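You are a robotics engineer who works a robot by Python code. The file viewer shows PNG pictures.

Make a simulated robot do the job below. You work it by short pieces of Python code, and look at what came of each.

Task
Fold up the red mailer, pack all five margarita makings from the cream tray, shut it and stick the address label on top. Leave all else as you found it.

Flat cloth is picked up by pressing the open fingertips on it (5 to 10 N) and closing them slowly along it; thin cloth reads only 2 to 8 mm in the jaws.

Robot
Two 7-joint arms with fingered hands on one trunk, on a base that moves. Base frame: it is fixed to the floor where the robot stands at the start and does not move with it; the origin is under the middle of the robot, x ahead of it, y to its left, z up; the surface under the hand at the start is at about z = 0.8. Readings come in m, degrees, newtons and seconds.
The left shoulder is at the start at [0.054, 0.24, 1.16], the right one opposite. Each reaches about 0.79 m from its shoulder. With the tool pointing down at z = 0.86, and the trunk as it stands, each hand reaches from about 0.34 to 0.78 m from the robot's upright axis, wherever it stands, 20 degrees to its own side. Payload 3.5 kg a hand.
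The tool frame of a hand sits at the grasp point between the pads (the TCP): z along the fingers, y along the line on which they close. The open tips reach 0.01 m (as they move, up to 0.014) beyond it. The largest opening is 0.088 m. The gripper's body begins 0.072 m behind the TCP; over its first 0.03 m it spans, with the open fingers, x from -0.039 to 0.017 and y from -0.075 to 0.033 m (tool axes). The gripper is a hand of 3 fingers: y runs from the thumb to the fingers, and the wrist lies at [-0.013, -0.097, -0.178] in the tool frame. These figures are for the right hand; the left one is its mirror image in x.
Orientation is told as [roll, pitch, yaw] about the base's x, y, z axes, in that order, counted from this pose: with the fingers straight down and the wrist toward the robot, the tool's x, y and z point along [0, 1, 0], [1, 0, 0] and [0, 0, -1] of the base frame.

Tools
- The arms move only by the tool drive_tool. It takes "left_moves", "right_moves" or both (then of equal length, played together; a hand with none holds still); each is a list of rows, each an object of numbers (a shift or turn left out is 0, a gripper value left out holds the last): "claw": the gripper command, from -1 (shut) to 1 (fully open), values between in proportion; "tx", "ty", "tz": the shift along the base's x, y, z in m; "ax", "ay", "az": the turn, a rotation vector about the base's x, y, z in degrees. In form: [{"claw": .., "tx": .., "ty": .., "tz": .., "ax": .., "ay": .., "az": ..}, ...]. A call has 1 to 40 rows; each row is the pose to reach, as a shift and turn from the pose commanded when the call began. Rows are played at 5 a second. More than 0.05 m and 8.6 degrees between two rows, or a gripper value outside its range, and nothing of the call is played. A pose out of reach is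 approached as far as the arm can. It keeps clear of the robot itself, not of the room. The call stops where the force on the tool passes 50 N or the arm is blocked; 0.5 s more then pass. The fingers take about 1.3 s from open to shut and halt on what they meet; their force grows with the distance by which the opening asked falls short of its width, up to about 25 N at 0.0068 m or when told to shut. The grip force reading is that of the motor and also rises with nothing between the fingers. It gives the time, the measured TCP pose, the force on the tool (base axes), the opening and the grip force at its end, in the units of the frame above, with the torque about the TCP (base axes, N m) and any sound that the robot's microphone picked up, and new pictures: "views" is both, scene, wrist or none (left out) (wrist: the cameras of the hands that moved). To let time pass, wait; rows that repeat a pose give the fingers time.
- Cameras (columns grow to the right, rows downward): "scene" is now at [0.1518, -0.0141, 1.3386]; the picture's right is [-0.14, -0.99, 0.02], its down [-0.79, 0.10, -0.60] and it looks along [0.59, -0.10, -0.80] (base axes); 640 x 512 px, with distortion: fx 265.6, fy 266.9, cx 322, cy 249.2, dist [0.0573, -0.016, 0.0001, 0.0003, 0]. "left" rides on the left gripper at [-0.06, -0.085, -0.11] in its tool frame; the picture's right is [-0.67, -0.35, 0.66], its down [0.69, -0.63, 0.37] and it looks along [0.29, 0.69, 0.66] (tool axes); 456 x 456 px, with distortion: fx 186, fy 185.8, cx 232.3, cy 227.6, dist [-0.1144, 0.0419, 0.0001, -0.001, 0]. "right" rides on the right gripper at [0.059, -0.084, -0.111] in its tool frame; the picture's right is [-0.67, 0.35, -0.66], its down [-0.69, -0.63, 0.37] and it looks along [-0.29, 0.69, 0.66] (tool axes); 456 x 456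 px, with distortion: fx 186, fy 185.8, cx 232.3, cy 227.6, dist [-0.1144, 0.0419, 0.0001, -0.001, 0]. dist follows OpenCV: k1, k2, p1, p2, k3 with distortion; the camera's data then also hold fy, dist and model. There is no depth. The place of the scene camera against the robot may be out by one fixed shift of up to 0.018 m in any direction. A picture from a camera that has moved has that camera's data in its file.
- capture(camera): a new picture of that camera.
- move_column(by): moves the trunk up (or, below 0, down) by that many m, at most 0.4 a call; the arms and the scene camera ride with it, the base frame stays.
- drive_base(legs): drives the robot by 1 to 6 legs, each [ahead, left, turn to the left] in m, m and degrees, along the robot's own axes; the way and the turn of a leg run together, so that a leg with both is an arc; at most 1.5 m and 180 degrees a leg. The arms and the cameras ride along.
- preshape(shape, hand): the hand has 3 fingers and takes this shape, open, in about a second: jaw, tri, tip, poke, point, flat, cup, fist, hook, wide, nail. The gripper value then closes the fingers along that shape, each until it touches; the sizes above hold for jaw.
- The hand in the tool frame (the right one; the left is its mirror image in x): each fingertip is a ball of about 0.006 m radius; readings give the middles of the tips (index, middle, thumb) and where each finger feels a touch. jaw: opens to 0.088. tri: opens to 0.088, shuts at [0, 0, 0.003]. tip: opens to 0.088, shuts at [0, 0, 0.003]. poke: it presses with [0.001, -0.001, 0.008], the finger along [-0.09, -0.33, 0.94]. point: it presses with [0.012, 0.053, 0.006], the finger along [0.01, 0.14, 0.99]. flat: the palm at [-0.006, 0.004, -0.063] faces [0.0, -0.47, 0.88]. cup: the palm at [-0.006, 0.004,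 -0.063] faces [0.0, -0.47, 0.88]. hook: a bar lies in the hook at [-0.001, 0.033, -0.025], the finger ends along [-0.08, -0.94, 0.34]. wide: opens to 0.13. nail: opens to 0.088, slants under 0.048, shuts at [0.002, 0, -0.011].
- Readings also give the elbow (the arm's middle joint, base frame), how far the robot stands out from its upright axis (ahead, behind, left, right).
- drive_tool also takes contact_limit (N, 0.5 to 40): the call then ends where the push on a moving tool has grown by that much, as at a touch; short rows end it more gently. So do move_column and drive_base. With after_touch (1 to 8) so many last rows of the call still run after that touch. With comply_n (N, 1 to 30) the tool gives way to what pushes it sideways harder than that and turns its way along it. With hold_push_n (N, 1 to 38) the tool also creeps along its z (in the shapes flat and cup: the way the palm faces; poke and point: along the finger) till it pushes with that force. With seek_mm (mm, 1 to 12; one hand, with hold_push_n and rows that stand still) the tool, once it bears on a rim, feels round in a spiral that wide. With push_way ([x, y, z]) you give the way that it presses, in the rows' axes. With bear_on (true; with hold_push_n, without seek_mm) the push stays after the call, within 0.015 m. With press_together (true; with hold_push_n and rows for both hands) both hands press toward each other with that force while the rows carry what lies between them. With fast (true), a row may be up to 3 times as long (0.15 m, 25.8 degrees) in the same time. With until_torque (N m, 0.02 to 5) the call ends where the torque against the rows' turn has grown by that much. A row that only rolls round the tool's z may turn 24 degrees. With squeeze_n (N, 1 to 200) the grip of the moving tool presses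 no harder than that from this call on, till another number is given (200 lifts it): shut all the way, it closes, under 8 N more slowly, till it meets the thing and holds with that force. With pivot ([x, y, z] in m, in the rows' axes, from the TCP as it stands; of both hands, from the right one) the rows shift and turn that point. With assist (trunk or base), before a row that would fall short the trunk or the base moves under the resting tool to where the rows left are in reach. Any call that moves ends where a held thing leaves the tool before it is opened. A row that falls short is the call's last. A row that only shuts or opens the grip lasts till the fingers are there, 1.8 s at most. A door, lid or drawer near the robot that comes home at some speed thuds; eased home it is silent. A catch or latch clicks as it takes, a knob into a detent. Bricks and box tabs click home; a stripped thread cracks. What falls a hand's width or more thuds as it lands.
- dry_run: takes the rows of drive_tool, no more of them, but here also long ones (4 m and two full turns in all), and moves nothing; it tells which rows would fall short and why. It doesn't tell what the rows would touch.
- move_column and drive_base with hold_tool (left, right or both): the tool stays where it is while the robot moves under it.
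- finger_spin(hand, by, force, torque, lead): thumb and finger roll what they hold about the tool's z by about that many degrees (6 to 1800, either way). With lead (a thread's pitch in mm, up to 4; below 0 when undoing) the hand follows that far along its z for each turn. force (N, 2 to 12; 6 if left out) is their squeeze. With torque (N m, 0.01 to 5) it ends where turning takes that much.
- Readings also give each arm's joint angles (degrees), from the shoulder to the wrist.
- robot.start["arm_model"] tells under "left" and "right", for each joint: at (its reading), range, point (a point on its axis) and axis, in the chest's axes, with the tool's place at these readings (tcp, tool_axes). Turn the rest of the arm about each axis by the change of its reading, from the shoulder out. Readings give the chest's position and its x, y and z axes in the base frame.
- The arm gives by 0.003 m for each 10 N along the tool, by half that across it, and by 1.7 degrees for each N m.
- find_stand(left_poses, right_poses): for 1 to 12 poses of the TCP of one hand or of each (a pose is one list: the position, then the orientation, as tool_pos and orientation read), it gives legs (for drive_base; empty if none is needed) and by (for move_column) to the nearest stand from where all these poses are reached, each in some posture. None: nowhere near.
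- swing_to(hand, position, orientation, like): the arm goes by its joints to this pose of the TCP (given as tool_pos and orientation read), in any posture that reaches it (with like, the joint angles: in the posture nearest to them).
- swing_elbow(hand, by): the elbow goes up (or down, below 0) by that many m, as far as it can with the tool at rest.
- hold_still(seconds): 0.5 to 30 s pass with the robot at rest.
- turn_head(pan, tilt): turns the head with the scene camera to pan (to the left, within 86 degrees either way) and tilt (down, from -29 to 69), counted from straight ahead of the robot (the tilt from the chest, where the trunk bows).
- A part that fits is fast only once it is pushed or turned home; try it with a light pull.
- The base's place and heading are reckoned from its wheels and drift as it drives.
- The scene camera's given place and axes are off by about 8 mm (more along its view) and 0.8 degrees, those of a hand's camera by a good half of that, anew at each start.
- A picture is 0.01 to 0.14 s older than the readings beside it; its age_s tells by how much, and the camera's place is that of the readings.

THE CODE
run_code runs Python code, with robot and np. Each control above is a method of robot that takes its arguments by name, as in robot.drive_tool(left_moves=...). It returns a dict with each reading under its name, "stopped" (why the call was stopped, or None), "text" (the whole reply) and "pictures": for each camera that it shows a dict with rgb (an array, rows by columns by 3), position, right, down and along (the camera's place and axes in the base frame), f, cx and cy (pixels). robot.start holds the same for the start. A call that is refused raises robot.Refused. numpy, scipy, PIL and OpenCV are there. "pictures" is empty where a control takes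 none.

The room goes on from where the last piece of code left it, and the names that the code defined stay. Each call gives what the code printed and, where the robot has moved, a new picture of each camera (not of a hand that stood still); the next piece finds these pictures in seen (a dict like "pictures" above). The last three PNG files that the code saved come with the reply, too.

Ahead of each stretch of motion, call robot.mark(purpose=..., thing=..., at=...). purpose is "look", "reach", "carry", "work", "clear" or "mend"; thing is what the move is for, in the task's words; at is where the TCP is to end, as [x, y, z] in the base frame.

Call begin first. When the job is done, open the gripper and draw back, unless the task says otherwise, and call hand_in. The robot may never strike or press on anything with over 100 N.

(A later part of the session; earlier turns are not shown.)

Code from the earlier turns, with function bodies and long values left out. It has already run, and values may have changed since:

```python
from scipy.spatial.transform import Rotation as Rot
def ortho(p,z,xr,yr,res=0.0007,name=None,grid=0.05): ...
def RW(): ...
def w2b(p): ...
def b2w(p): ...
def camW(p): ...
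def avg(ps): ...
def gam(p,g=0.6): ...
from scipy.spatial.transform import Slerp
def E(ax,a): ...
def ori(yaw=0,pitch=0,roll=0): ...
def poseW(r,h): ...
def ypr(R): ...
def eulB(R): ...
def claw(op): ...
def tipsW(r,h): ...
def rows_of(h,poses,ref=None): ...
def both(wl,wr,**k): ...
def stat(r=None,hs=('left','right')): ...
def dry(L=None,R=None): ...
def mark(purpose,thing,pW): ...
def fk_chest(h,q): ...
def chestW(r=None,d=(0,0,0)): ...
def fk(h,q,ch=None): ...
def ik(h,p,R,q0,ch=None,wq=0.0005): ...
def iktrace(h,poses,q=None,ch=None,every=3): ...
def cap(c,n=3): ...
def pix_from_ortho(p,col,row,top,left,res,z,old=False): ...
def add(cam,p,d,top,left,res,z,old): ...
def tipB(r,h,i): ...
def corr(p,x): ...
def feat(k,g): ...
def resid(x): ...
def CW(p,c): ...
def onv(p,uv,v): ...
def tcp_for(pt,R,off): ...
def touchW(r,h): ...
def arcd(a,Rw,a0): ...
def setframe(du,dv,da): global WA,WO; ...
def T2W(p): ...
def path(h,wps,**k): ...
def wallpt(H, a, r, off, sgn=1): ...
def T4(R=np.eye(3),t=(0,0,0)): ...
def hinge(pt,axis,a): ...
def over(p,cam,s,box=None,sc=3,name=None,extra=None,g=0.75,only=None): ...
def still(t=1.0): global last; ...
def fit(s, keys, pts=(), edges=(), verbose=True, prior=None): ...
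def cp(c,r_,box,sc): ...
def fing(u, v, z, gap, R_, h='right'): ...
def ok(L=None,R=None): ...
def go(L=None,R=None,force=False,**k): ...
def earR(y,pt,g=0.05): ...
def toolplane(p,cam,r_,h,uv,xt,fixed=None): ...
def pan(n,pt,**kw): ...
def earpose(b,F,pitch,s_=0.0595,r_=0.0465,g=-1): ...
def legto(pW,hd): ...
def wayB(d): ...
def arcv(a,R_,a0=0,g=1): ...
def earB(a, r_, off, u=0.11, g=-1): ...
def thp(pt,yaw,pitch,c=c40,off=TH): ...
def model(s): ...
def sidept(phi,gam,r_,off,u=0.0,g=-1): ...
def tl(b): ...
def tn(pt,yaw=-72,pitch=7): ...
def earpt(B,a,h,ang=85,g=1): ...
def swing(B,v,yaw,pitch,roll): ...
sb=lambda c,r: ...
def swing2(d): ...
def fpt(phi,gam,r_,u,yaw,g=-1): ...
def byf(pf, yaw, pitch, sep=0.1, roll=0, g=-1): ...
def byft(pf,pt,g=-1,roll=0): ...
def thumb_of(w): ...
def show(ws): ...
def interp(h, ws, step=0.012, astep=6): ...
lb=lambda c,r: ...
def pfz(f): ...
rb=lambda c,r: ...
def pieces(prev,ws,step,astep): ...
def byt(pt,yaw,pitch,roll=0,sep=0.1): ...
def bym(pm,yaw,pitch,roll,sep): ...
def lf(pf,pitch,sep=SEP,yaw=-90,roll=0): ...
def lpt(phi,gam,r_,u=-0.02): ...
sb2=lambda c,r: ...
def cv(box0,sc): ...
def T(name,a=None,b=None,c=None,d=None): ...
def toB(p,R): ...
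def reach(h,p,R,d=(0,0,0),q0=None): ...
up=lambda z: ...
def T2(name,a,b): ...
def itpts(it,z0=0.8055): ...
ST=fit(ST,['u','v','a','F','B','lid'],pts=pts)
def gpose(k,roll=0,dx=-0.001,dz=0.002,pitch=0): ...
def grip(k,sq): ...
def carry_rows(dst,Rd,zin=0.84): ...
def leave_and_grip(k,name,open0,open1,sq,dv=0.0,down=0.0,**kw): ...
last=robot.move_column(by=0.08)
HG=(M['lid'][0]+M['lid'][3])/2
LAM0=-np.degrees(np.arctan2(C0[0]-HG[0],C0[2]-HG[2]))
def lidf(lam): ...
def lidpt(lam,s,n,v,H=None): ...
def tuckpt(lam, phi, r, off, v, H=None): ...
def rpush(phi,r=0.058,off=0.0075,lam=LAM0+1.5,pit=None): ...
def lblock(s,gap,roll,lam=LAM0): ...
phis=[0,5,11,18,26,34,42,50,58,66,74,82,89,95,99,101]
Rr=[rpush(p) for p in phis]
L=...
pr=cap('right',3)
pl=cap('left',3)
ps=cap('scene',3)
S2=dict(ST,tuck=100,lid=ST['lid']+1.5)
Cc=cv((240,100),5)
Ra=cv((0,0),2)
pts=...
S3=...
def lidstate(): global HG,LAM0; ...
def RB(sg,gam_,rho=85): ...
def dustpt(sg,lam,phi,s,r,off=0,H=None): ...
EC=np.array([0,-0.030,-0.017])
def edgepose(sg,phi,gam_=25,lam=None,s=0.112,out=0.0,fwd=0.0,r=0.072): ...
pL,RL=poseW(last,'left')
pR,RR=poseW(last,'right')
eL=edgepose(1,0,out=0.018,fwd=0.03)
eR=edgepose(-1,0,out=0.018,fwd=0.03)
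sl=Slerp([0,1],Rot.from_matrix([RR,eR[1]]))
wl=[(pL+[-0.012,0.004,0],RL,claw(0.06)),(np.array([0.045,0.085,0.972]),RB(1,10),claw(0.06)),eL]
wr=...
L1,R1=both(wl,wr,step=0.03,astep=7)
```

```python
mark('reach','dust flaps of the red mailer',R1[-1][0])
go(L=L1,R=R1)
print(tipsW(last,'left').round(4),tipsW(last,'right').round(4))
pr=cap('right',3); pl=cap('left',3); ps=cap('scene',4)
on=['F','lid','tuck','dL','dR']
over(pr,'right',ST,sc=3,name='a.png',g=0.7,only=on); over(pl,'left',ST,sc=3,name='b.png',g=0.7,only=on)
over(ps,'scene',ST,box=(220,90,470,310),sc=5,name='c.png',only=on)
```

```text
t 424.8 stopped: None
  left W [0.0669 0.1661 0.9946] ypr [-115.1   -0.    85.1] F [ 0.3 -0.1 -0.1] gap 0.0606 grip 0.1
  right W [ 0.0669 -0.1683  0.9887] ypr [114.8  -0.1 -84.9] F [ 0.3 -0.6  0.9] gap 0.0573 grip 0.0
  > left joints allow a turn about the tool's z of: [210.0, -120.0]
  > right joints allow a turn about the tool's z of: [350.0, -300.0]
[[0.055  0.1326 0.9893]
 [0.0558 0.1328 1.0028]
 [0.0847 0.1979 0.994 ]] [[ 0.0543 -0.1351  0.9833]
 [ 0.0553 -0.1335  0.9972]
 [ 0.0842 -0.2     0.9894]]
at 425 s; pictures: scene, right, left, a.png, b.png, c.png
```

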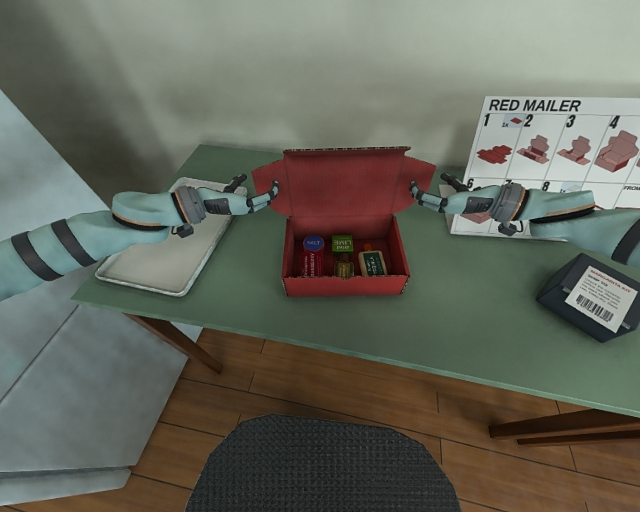

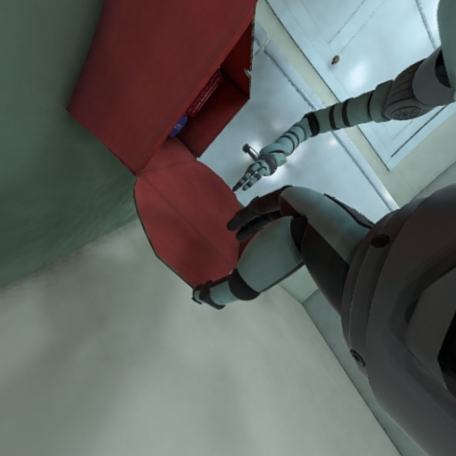

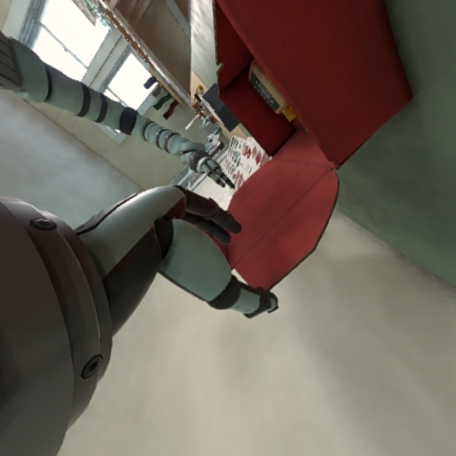

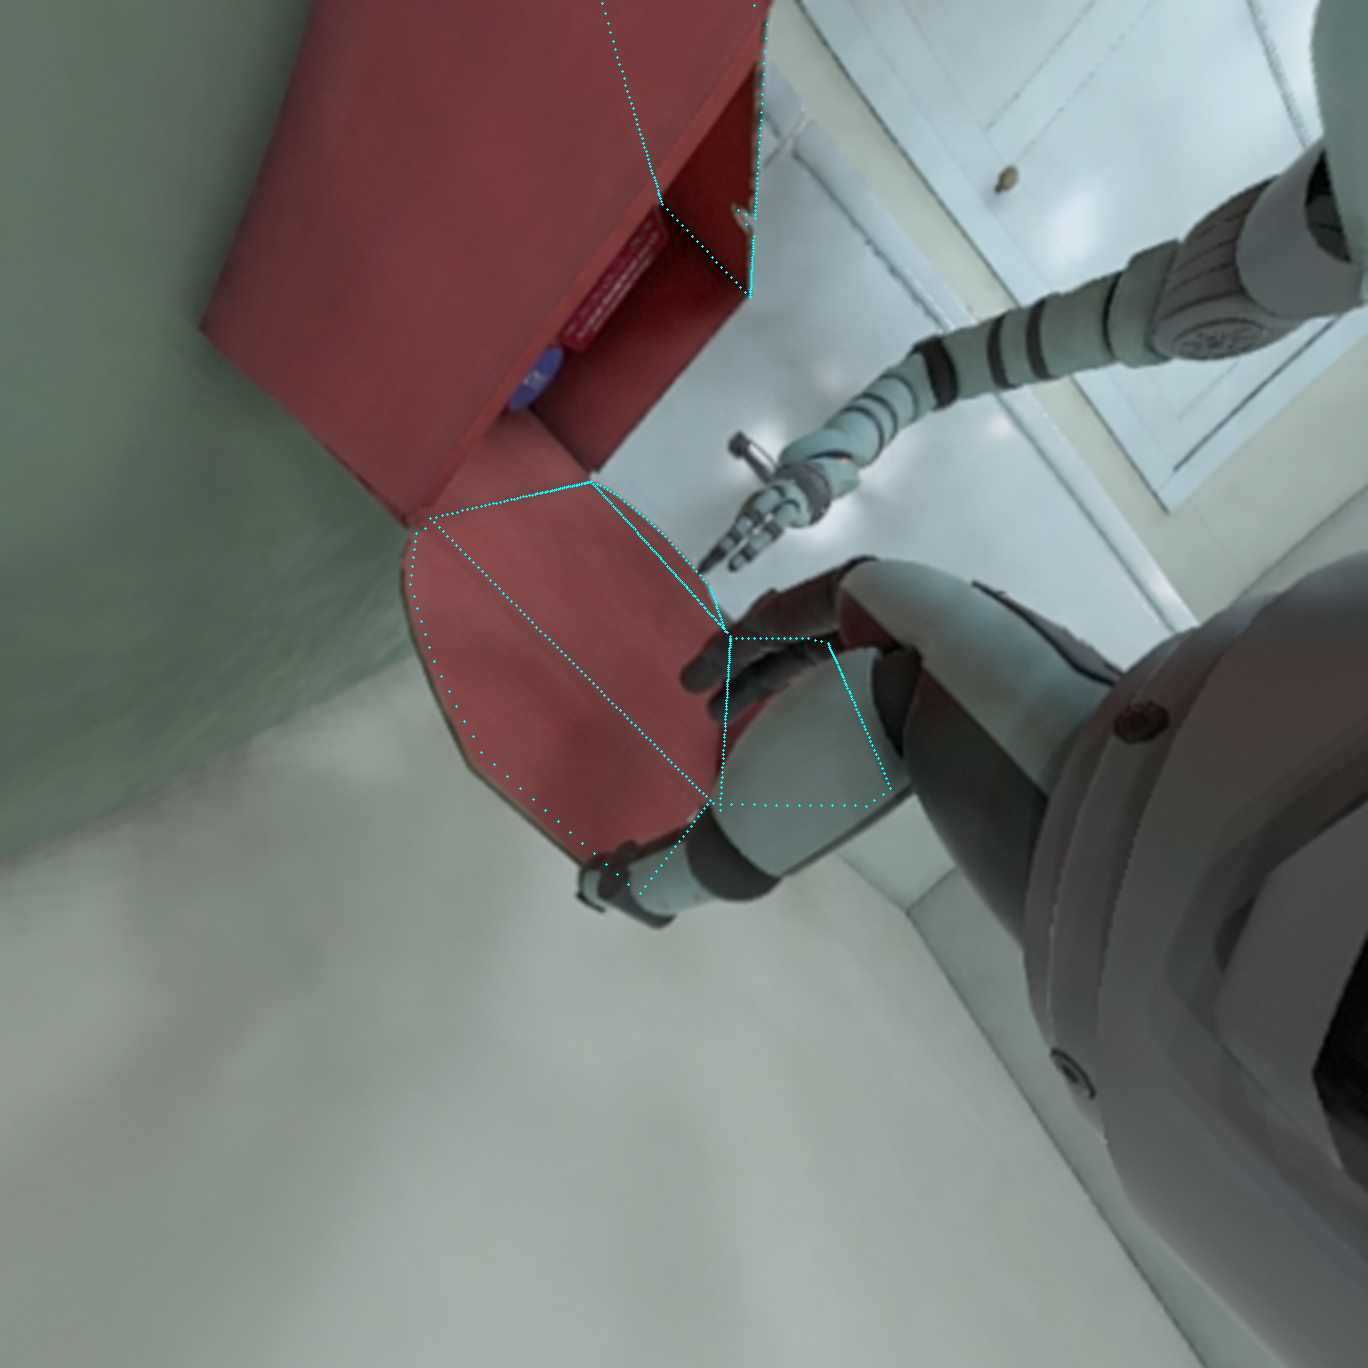

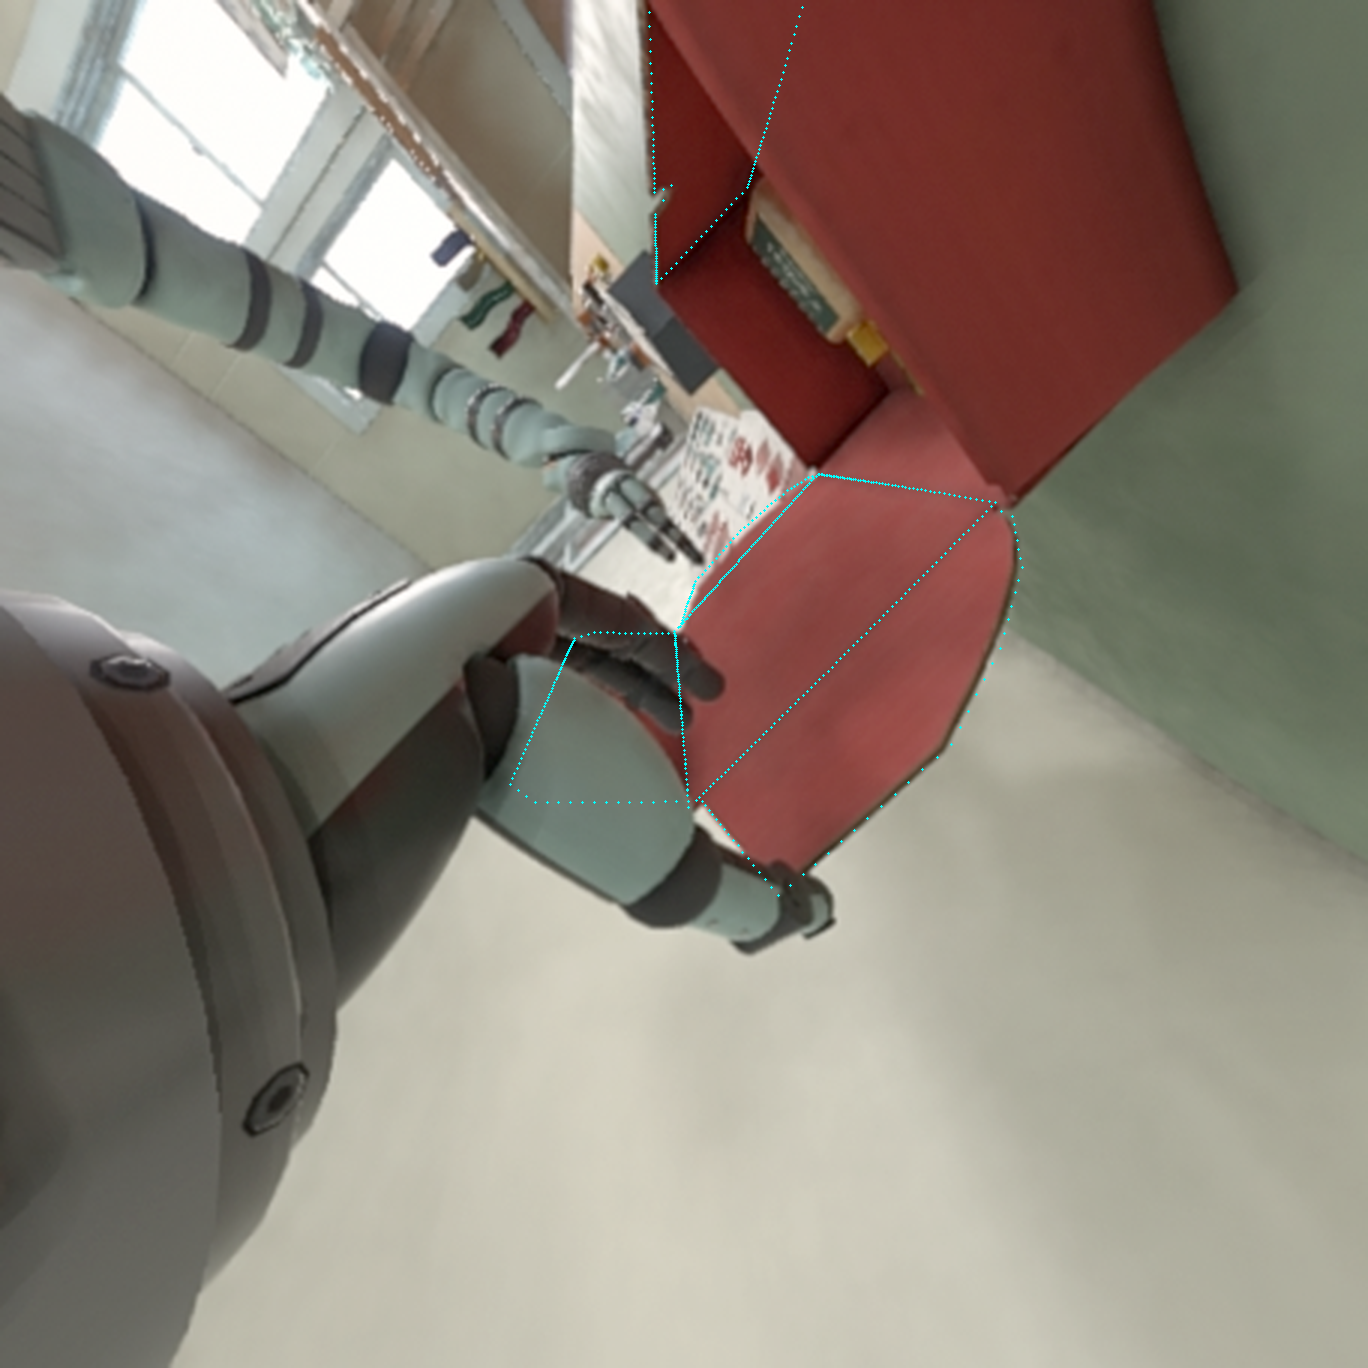

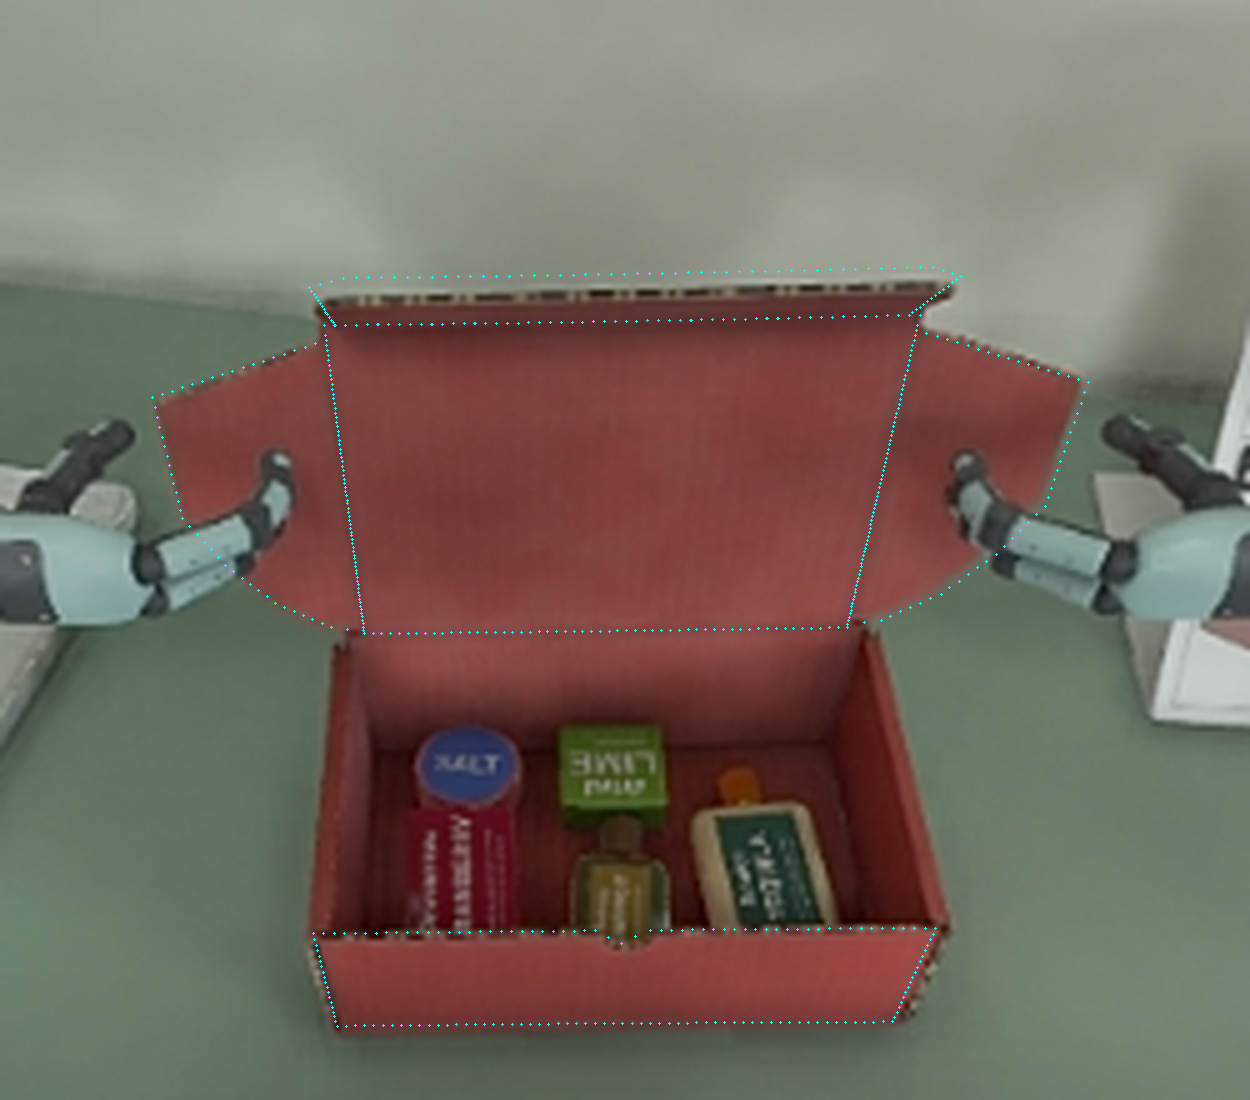

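```python
Cc=cv((220,90),5); Ra=cv((0,0),3)
pts=[(ps,'scene','F',0,Cc(897,1024)),(ps,'scene','F',6,Cc(337,1030)),(ps,'scene','F',1,Cc(940,929)),(ps,'scene','F',5,Cc(316,936)),
     (ps,'scene','dL',5,Cc(157,403)),(ps,'scene','dR',5,Cc(1085,382)),
     (pr,'right','dR',4,Ra(470,766)),(pl,'left','dL',4,Ra(943,750)),(pr,'right','SR',3,Ra(200,327)),(pl,'left','SL',3,Ra(1238,292)),(pr,'right','SR',2,Ra(405,522)),(pl,'left','SL',2,Ra(1013,503)),
     (pr,'right','F',5,Ra(750,295)),(pl,'left','F',1,Ra(657,286))]
ed=[(ps,'scene','tuck',2,3,Cc(380,299)),(ps,'scene','tuck',2,3,Cc(900,288)),(pr,'right','dR',4,5,Ra(570,850)),(pl,'left','dL',4,5,Ra(812,863))]
print(model(ST)['SR'].round(3))
S3=fit(ST,['u','v','a','B','lid','tuck'],pts=pts,edges=ed)
for nm,c,uv,sg in (('R',CW(pr,'right'),Ra(470,766),-1),('L',CW(pl,'left'),Ra(943,750),1)): print(nm,onv(c,uv,sg*0.185), model(S3)['d'+nm][4])
```

```text
[[-0.079 -0.126  0.802]
 [-0.079 -0.126  0.88 ]
 [ 0.079 -0.126  0.88 ]
 [ 0.079 -0.126  0.802]]
{'u': 0.0007, 'v': -0.0021, 'a': 0.3467, 'B': 84.7348, 'lid': 1.513, 'tuck': 53.8805} res [ 0.2 -1.   1.2 -0.7  0.3 -0.8  0.8 -0.4 -0.1 -1.   1.2 -0.6  0.4 -0.7  2.8 -1.9 -0.   2.2  0.1  1.9  1.6 -2.1 -0.6 -3.3  0.2  0.6  0.5  0.2  0.  -0.   0.3
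 -0. ]
R [ 0.0946 -0.185   0.9472] [ 0.0925 -0.1865  0.947 ]
L [0.0887 0.185  0.9495] [0.0902 0.1834 0.947 ]
at 425 s; pictures: none, as the robot has not moved
```

```python
setframe(0.0007,-0.002,0.55); ST.update(u=0,v=0,a=0,B=85.5,lid=0.7,tuck=54); lidstate()
EC=np.array([0,-0.030,-0.020])
def fold_rows(sg,phis):
    return [edgepose(sg,p,gam_=np.interp(p,[0,25],[25,15]),out=-np.interp(p,[0,12,45,65],[0.0015,0.003,0.002,0.001]),s=np.interp(p,[0,65],[0.111,0.114]),lam=LAM0+np.interp(p,[0,20],[0,1.5])) for p in phis]
def appr(sg): return [edgepose(sg,0,out=0.017,fwd=0.018,s=0.111),edgepose(sg,0,out=0.013,fwd=0.006,s=0.111),edgepose(sg,0,out=0.007,fwd=0.001,s=0.111),edgepose(sg,0,out=0.002,s=0.111)]
ph=[0,3,7,11,15,20,25,30]
L=appr(1)+fold_rows(1,ph); Rr=appr(-1)+fold_rows(-1,ph)
L=[x[:2] for x in L]; Rr=[x[:2] for x in Rr]
mark('work','dust flaps of the red mailer',Rr[-1][0])
go(L=L,R=Rr)
print(touchW(last,'left'),touchW(last,'right'))
ps=cap('scene',3)
over(ps,'scene',dict(ST,dL=33,dR=33,lid=2.2),box=(220,90,470,310),sc=5,name='c.png',only=on)
```

```text
frame [0.5626 0.1472 0.    ] 3.954955783238656
hinge [0.0853 0.     0.8813] lam -3.8
t 427.7 stopped: None
  left W [0.0666 0.1414 0.9915] ypr [-105.    -0.2   84.9] F [ 0.3  7.  -0.2] gap 0.0622 grip 0.0
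  right W [ 0.0643 -0.1426  0.994 ] ypr [104.8   0.2 -84.8] F [ 1.4 -5.9 -0.7] gap 0.0609 grip 0.1
  > left_touch: [-, -, [0.0004, -0.0381, -0.0148]]
  > right_touch: [-, -, [-0.0002, -0.0379, -0.0126]]
  > left joints allow a turn about the tool's z of: [210.0, -100.0]
  > right joints allow a turn about the tool's z of: [130.0, -290.0]
[None, None, array([0.0622, 0.182 , 0.9933])] [None, None, array([ 0.0619, -0.1825,  0.9952])]
at 428 s; pictures: scene, right, left, c.png
```

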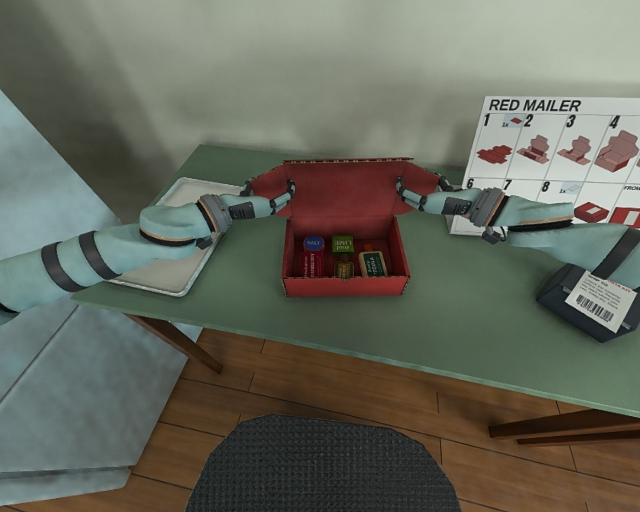

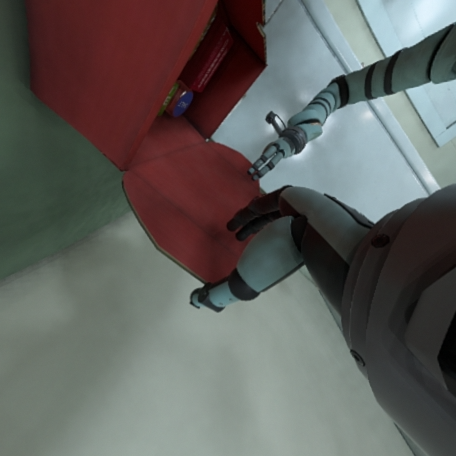

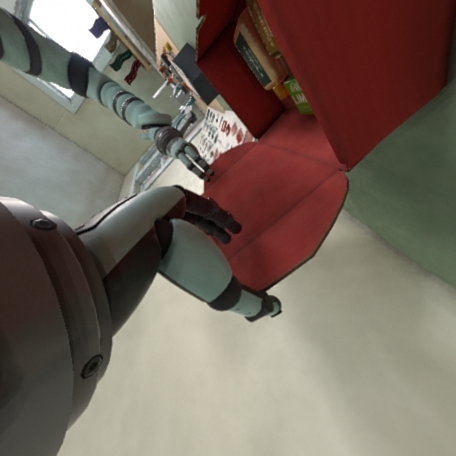

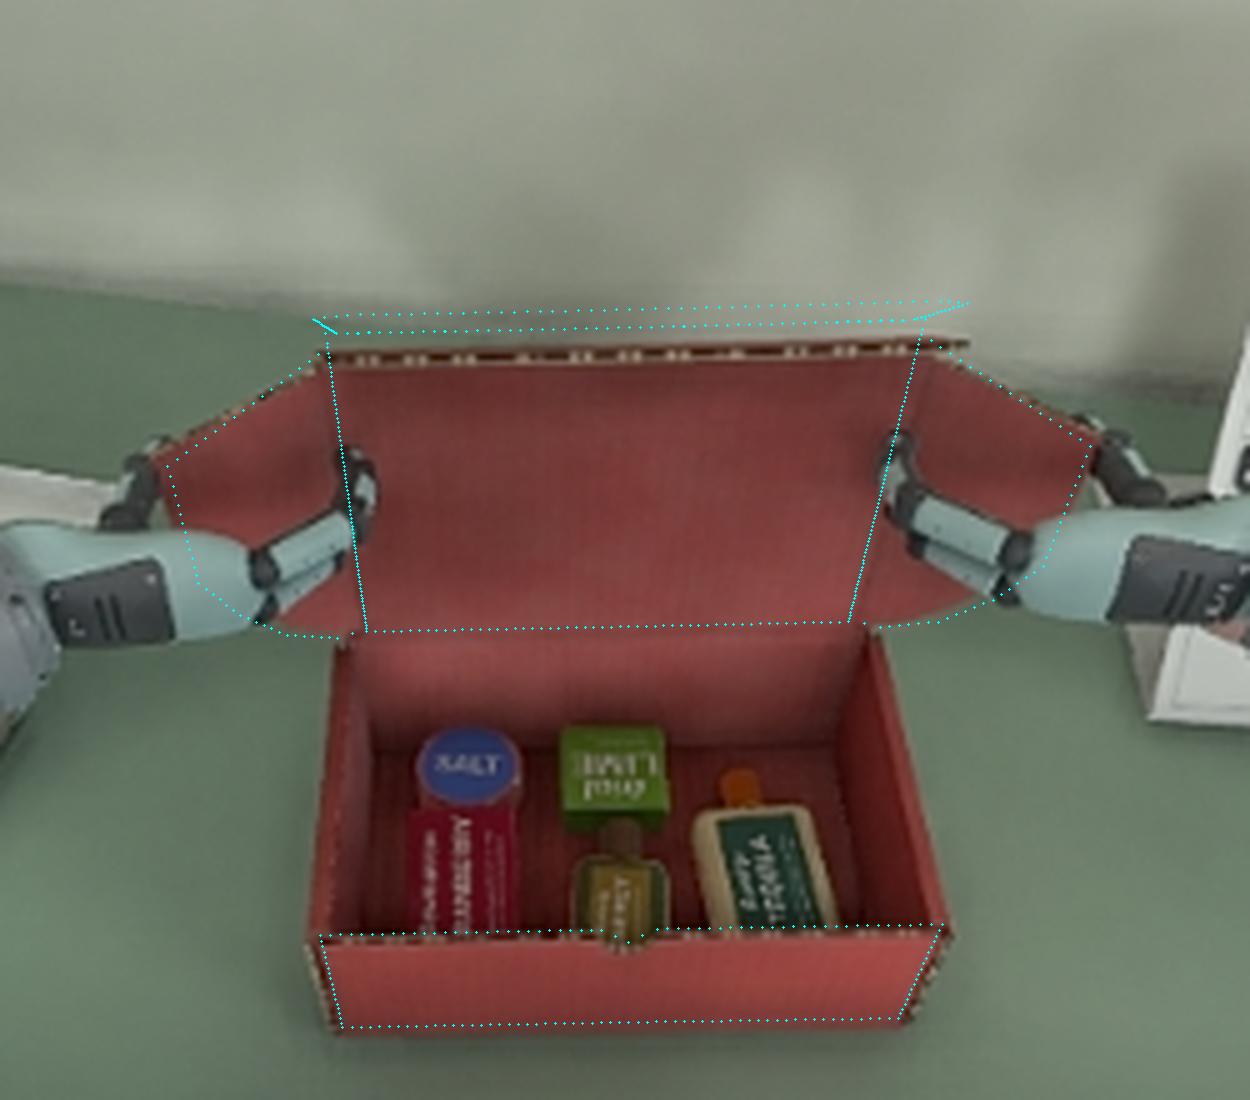

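```python
EC=np.array([0,-0.036,-0.017])
ph=[24,30,36,42,48,54,60,65]
def fr(sg): return [edgepose(sg,p,gam_=np.interp(p,[20,40],[15,12]),out=-0.001,s=np.interp(p,[20,65],[0.112,0.114]),lam=0)[:2] for p in ph]
L=fr(1); Rr=fr(-1); print([x[0].round(3).tolist() for x in L])
mark('work','dust flaps of the red mailer',Rr[-1][0])
go(L=L,R=Rr)
print(touchW(last,'left'),touchW(last,'right'))
ps=cap('scene',3); pr=cap('right',3); pl=cap('left',3)
S2=dict(ST,dL=65,dR=65,B=88,lid=0)
over(ps,'scene',S2,box=(220,90,470,310),sc=5,name='c.png',only=on);over(pr,'right',S2,sc=2,name='a.png',g=0.7,only=on); over(pl,'left',S2,sc=2,name='b.png',g=0.7,only=on)
```

```text
[[0.063, 0.139, 0.992], [0.057, 0.135, 0.992], [0.052, 0.131, 0.992], [0.046, 0.127, 0.993], [0.041, 0.121, 0.993], [0.036, 0.116, 0.993], [0.032, 0.109, 0.994], [0.029, 0.104, 0.994]]
t 429.9 stopped: None
  left W [0.028  0.1042 0.9942] ypr [-102.3    0.2   84.9] F [ 0.2  2.3 -0.5] gap 0.0608 grip 0.1
  right W [ 0.03   -0.1016  0.995 ] ypr [102.1  -0.2 -85.2] F [-0.9 -1.9 -0.2] gap 0.06 grip 0.1
  > left_touch: [-, -, [-0.0009, -0.0325, -0.0003]]
  > right_touch: [-, -, [0.0014, -0.032, -0.016]]
  > left joints allow a turn about the tool's z of: [210.0, -80.0]
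  > right joints allow a turn about the tool's z of: [120.0, -220.0]
[None, None, array([0.0345, 0.136 , 0.9932])] [None, None, array([ 0.0211, -0.1362,  0.9951])]
at 430 s; pictures: scene, right, left, c.png, a.png, b.png
```

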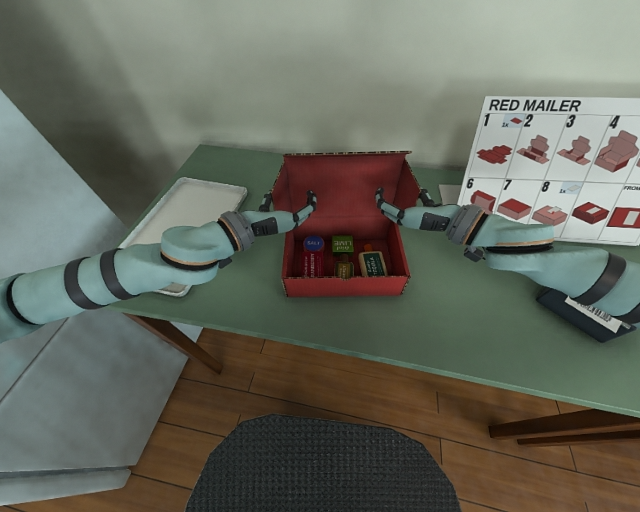

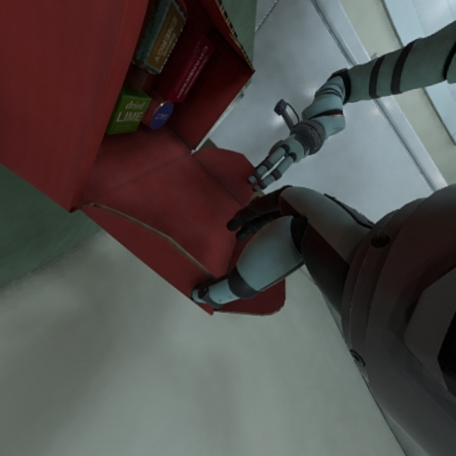

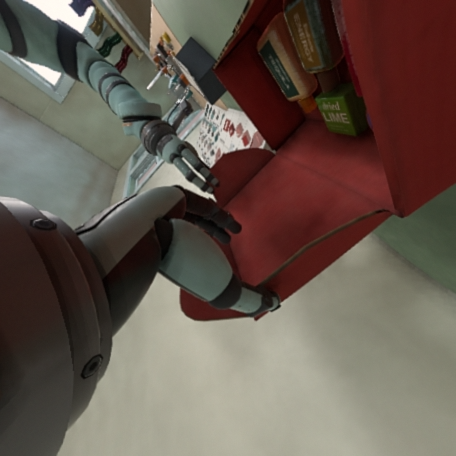

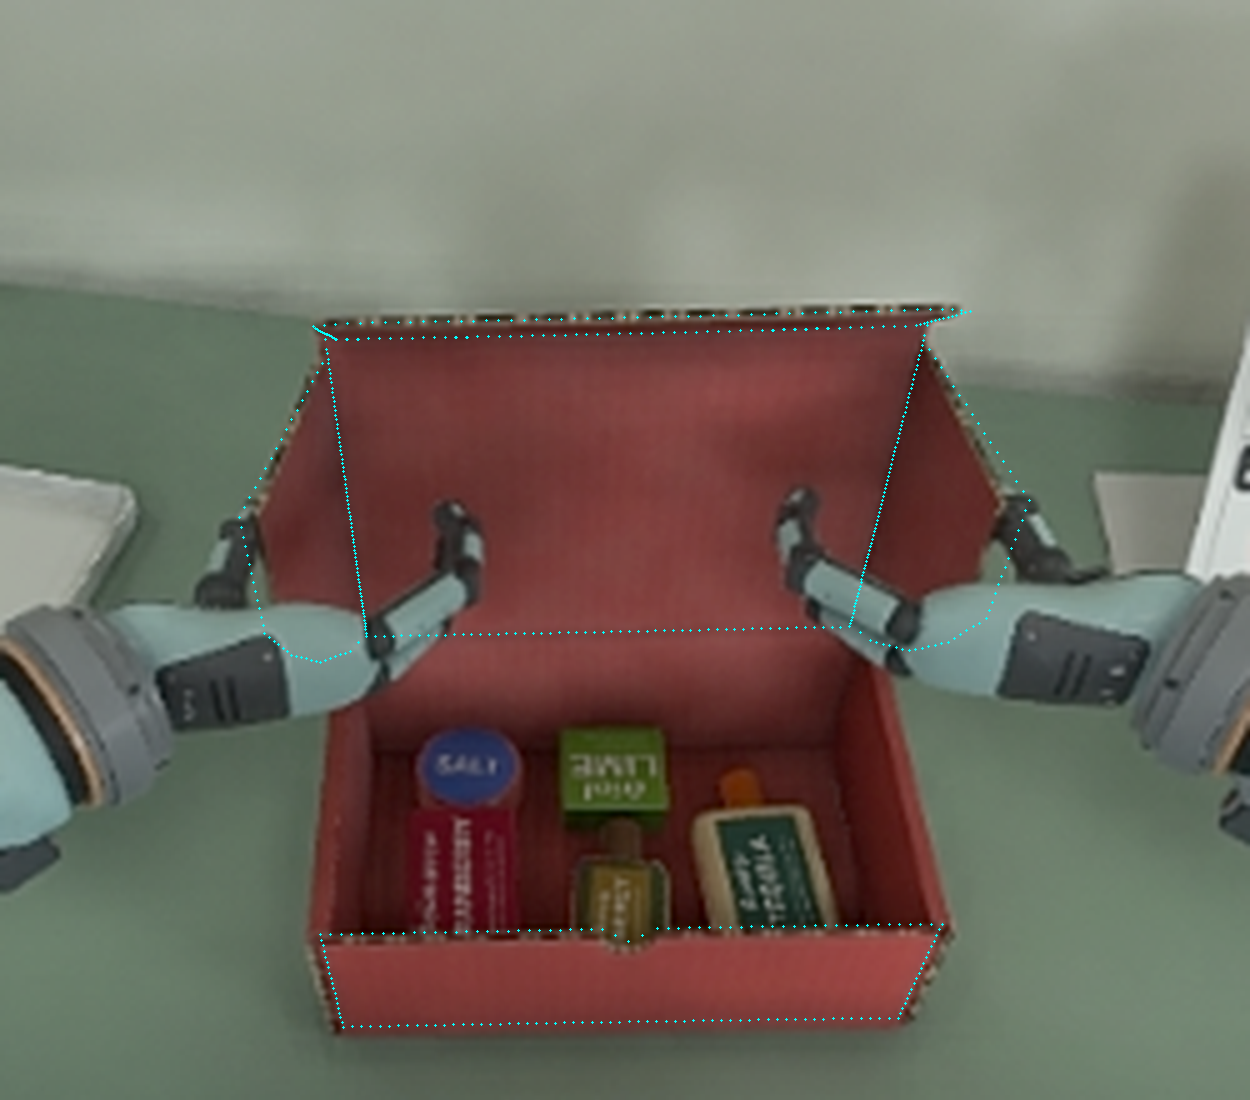

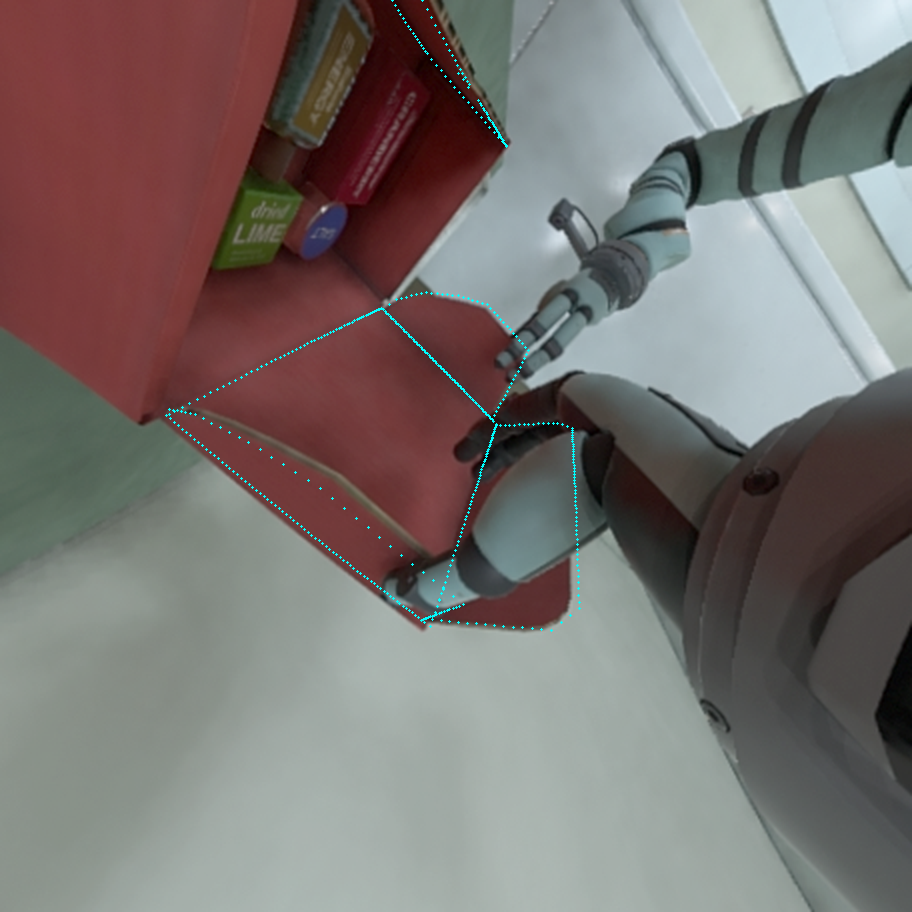

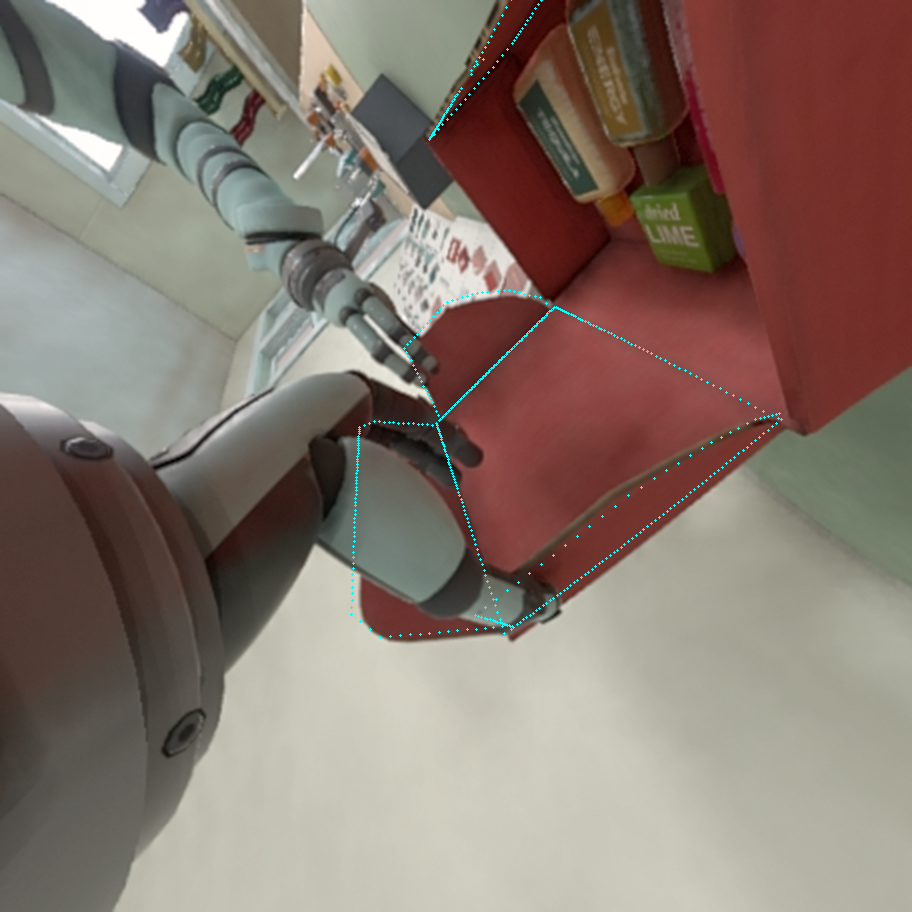

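```python
HG=np.array([0.0825,0,0.8814])
def pinch(sg,lam,phi=95.5,s=0.117,r=0.048,gam_=2,rho=85,H=None):
    R=RB(sg,gam_,rho); return (tcp_for(dustpt(sg,lam,phi,s,r,H=H),R,[0,0,0.003]),R)
def cl(sg,h):
    p,R=poseW(last,h); t=pinch(sg,-3)
    o=pieces((p,R,claw(0.06)),[(t[0],t[1],claw(0.004))],1,2.0); print(len(o),t[0]); return o[:6] if len(o)>=6 else o+[o[-1]]*(6-len(o))
L=cl(1,'left'); Rr=cl(-1,'right')
tl_=pinch(1,-3); tr_=pinch(-1,-3)
L.append((tl_[0],tl_[1],-1)); Rr.append((tr_[0],tr_[1],-1))
mark('work','dust flaps of the red mailer',tr_[0])
go(L=L,R=Rr,squeeze_n=10)
print(touchW(last,'left'),touchW(last,'right')); print(tipsW(last,'left').round(4),tipsW(last,'right').round(4))
ps=cap('scene',3); pr=cap('right',3); pl=cap('left',3)
S2=dict(ST,dL=95,dR=95,B=87.5,lid=-0.5)
over(ps,'scene',S2,box=(220,90,470,310),sc=5,name='c.png',only=on);over(pr,'right',S2,sc=2,name='a.png',g=0.7,only=on); over(pl,'left',S2,sc=2,name='b.png',g=0.7,only=on)
```

```text
6 [0.0379 0.1085 1.001 ]
6 [ 0.0379 -0.1085  1.001 ]
t 433.4 stopped: None
  left W [0.0388 0.1068 1.0024] ypr [-91.7  -0.1  85. ] F [ 0.4  1.3 -0.5] gap 0.001 grip 10.0
  right W [ 0.037  -0.1087  1.0005] ypr [ 91.8   0.1 -84.9] F [-0.8 -1.   0.4] gap 0.0089 grip 9.7
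  > left_touch: [[-0.003, -0.0104, 0.0001], [0.0099, -0.0105, 0.0023], [-0.0004, -0.013, 0.0023]]
  > right_touch: [[0.005, 0.0011, 0.0013], -, [0.0018, -0.0023, 0.0006]]
  > left joints allow a turn about the tool's z of: [220.0, -60.0]
  > right joints allow a turn about the tool's z of: [100.0, -220.0]
[array([0.039 , 0.1172, 0.9994]), array([0.0423, 0.1172, 1.0121]), array([0.0415, 0.1198, 1.0018])] [array([ 0.0378, -0.1075,  0.9954]), None, array([ 0.0375, -0.1109,  0.9986])]
[[0.0388 0.1123 0.999 ]
 [0.042  0.1111 1.0122]
 [0.0413 0.124  1.0018]] [[ 0.0381 -0.1037  0.996 ]
 [ 0.0392 -0.0997  1.0089]
 [ 0.0378 -0.1145  0.9992]]
at 434 s; pictures: scene, right, left, c.png, a.png, b.png
```

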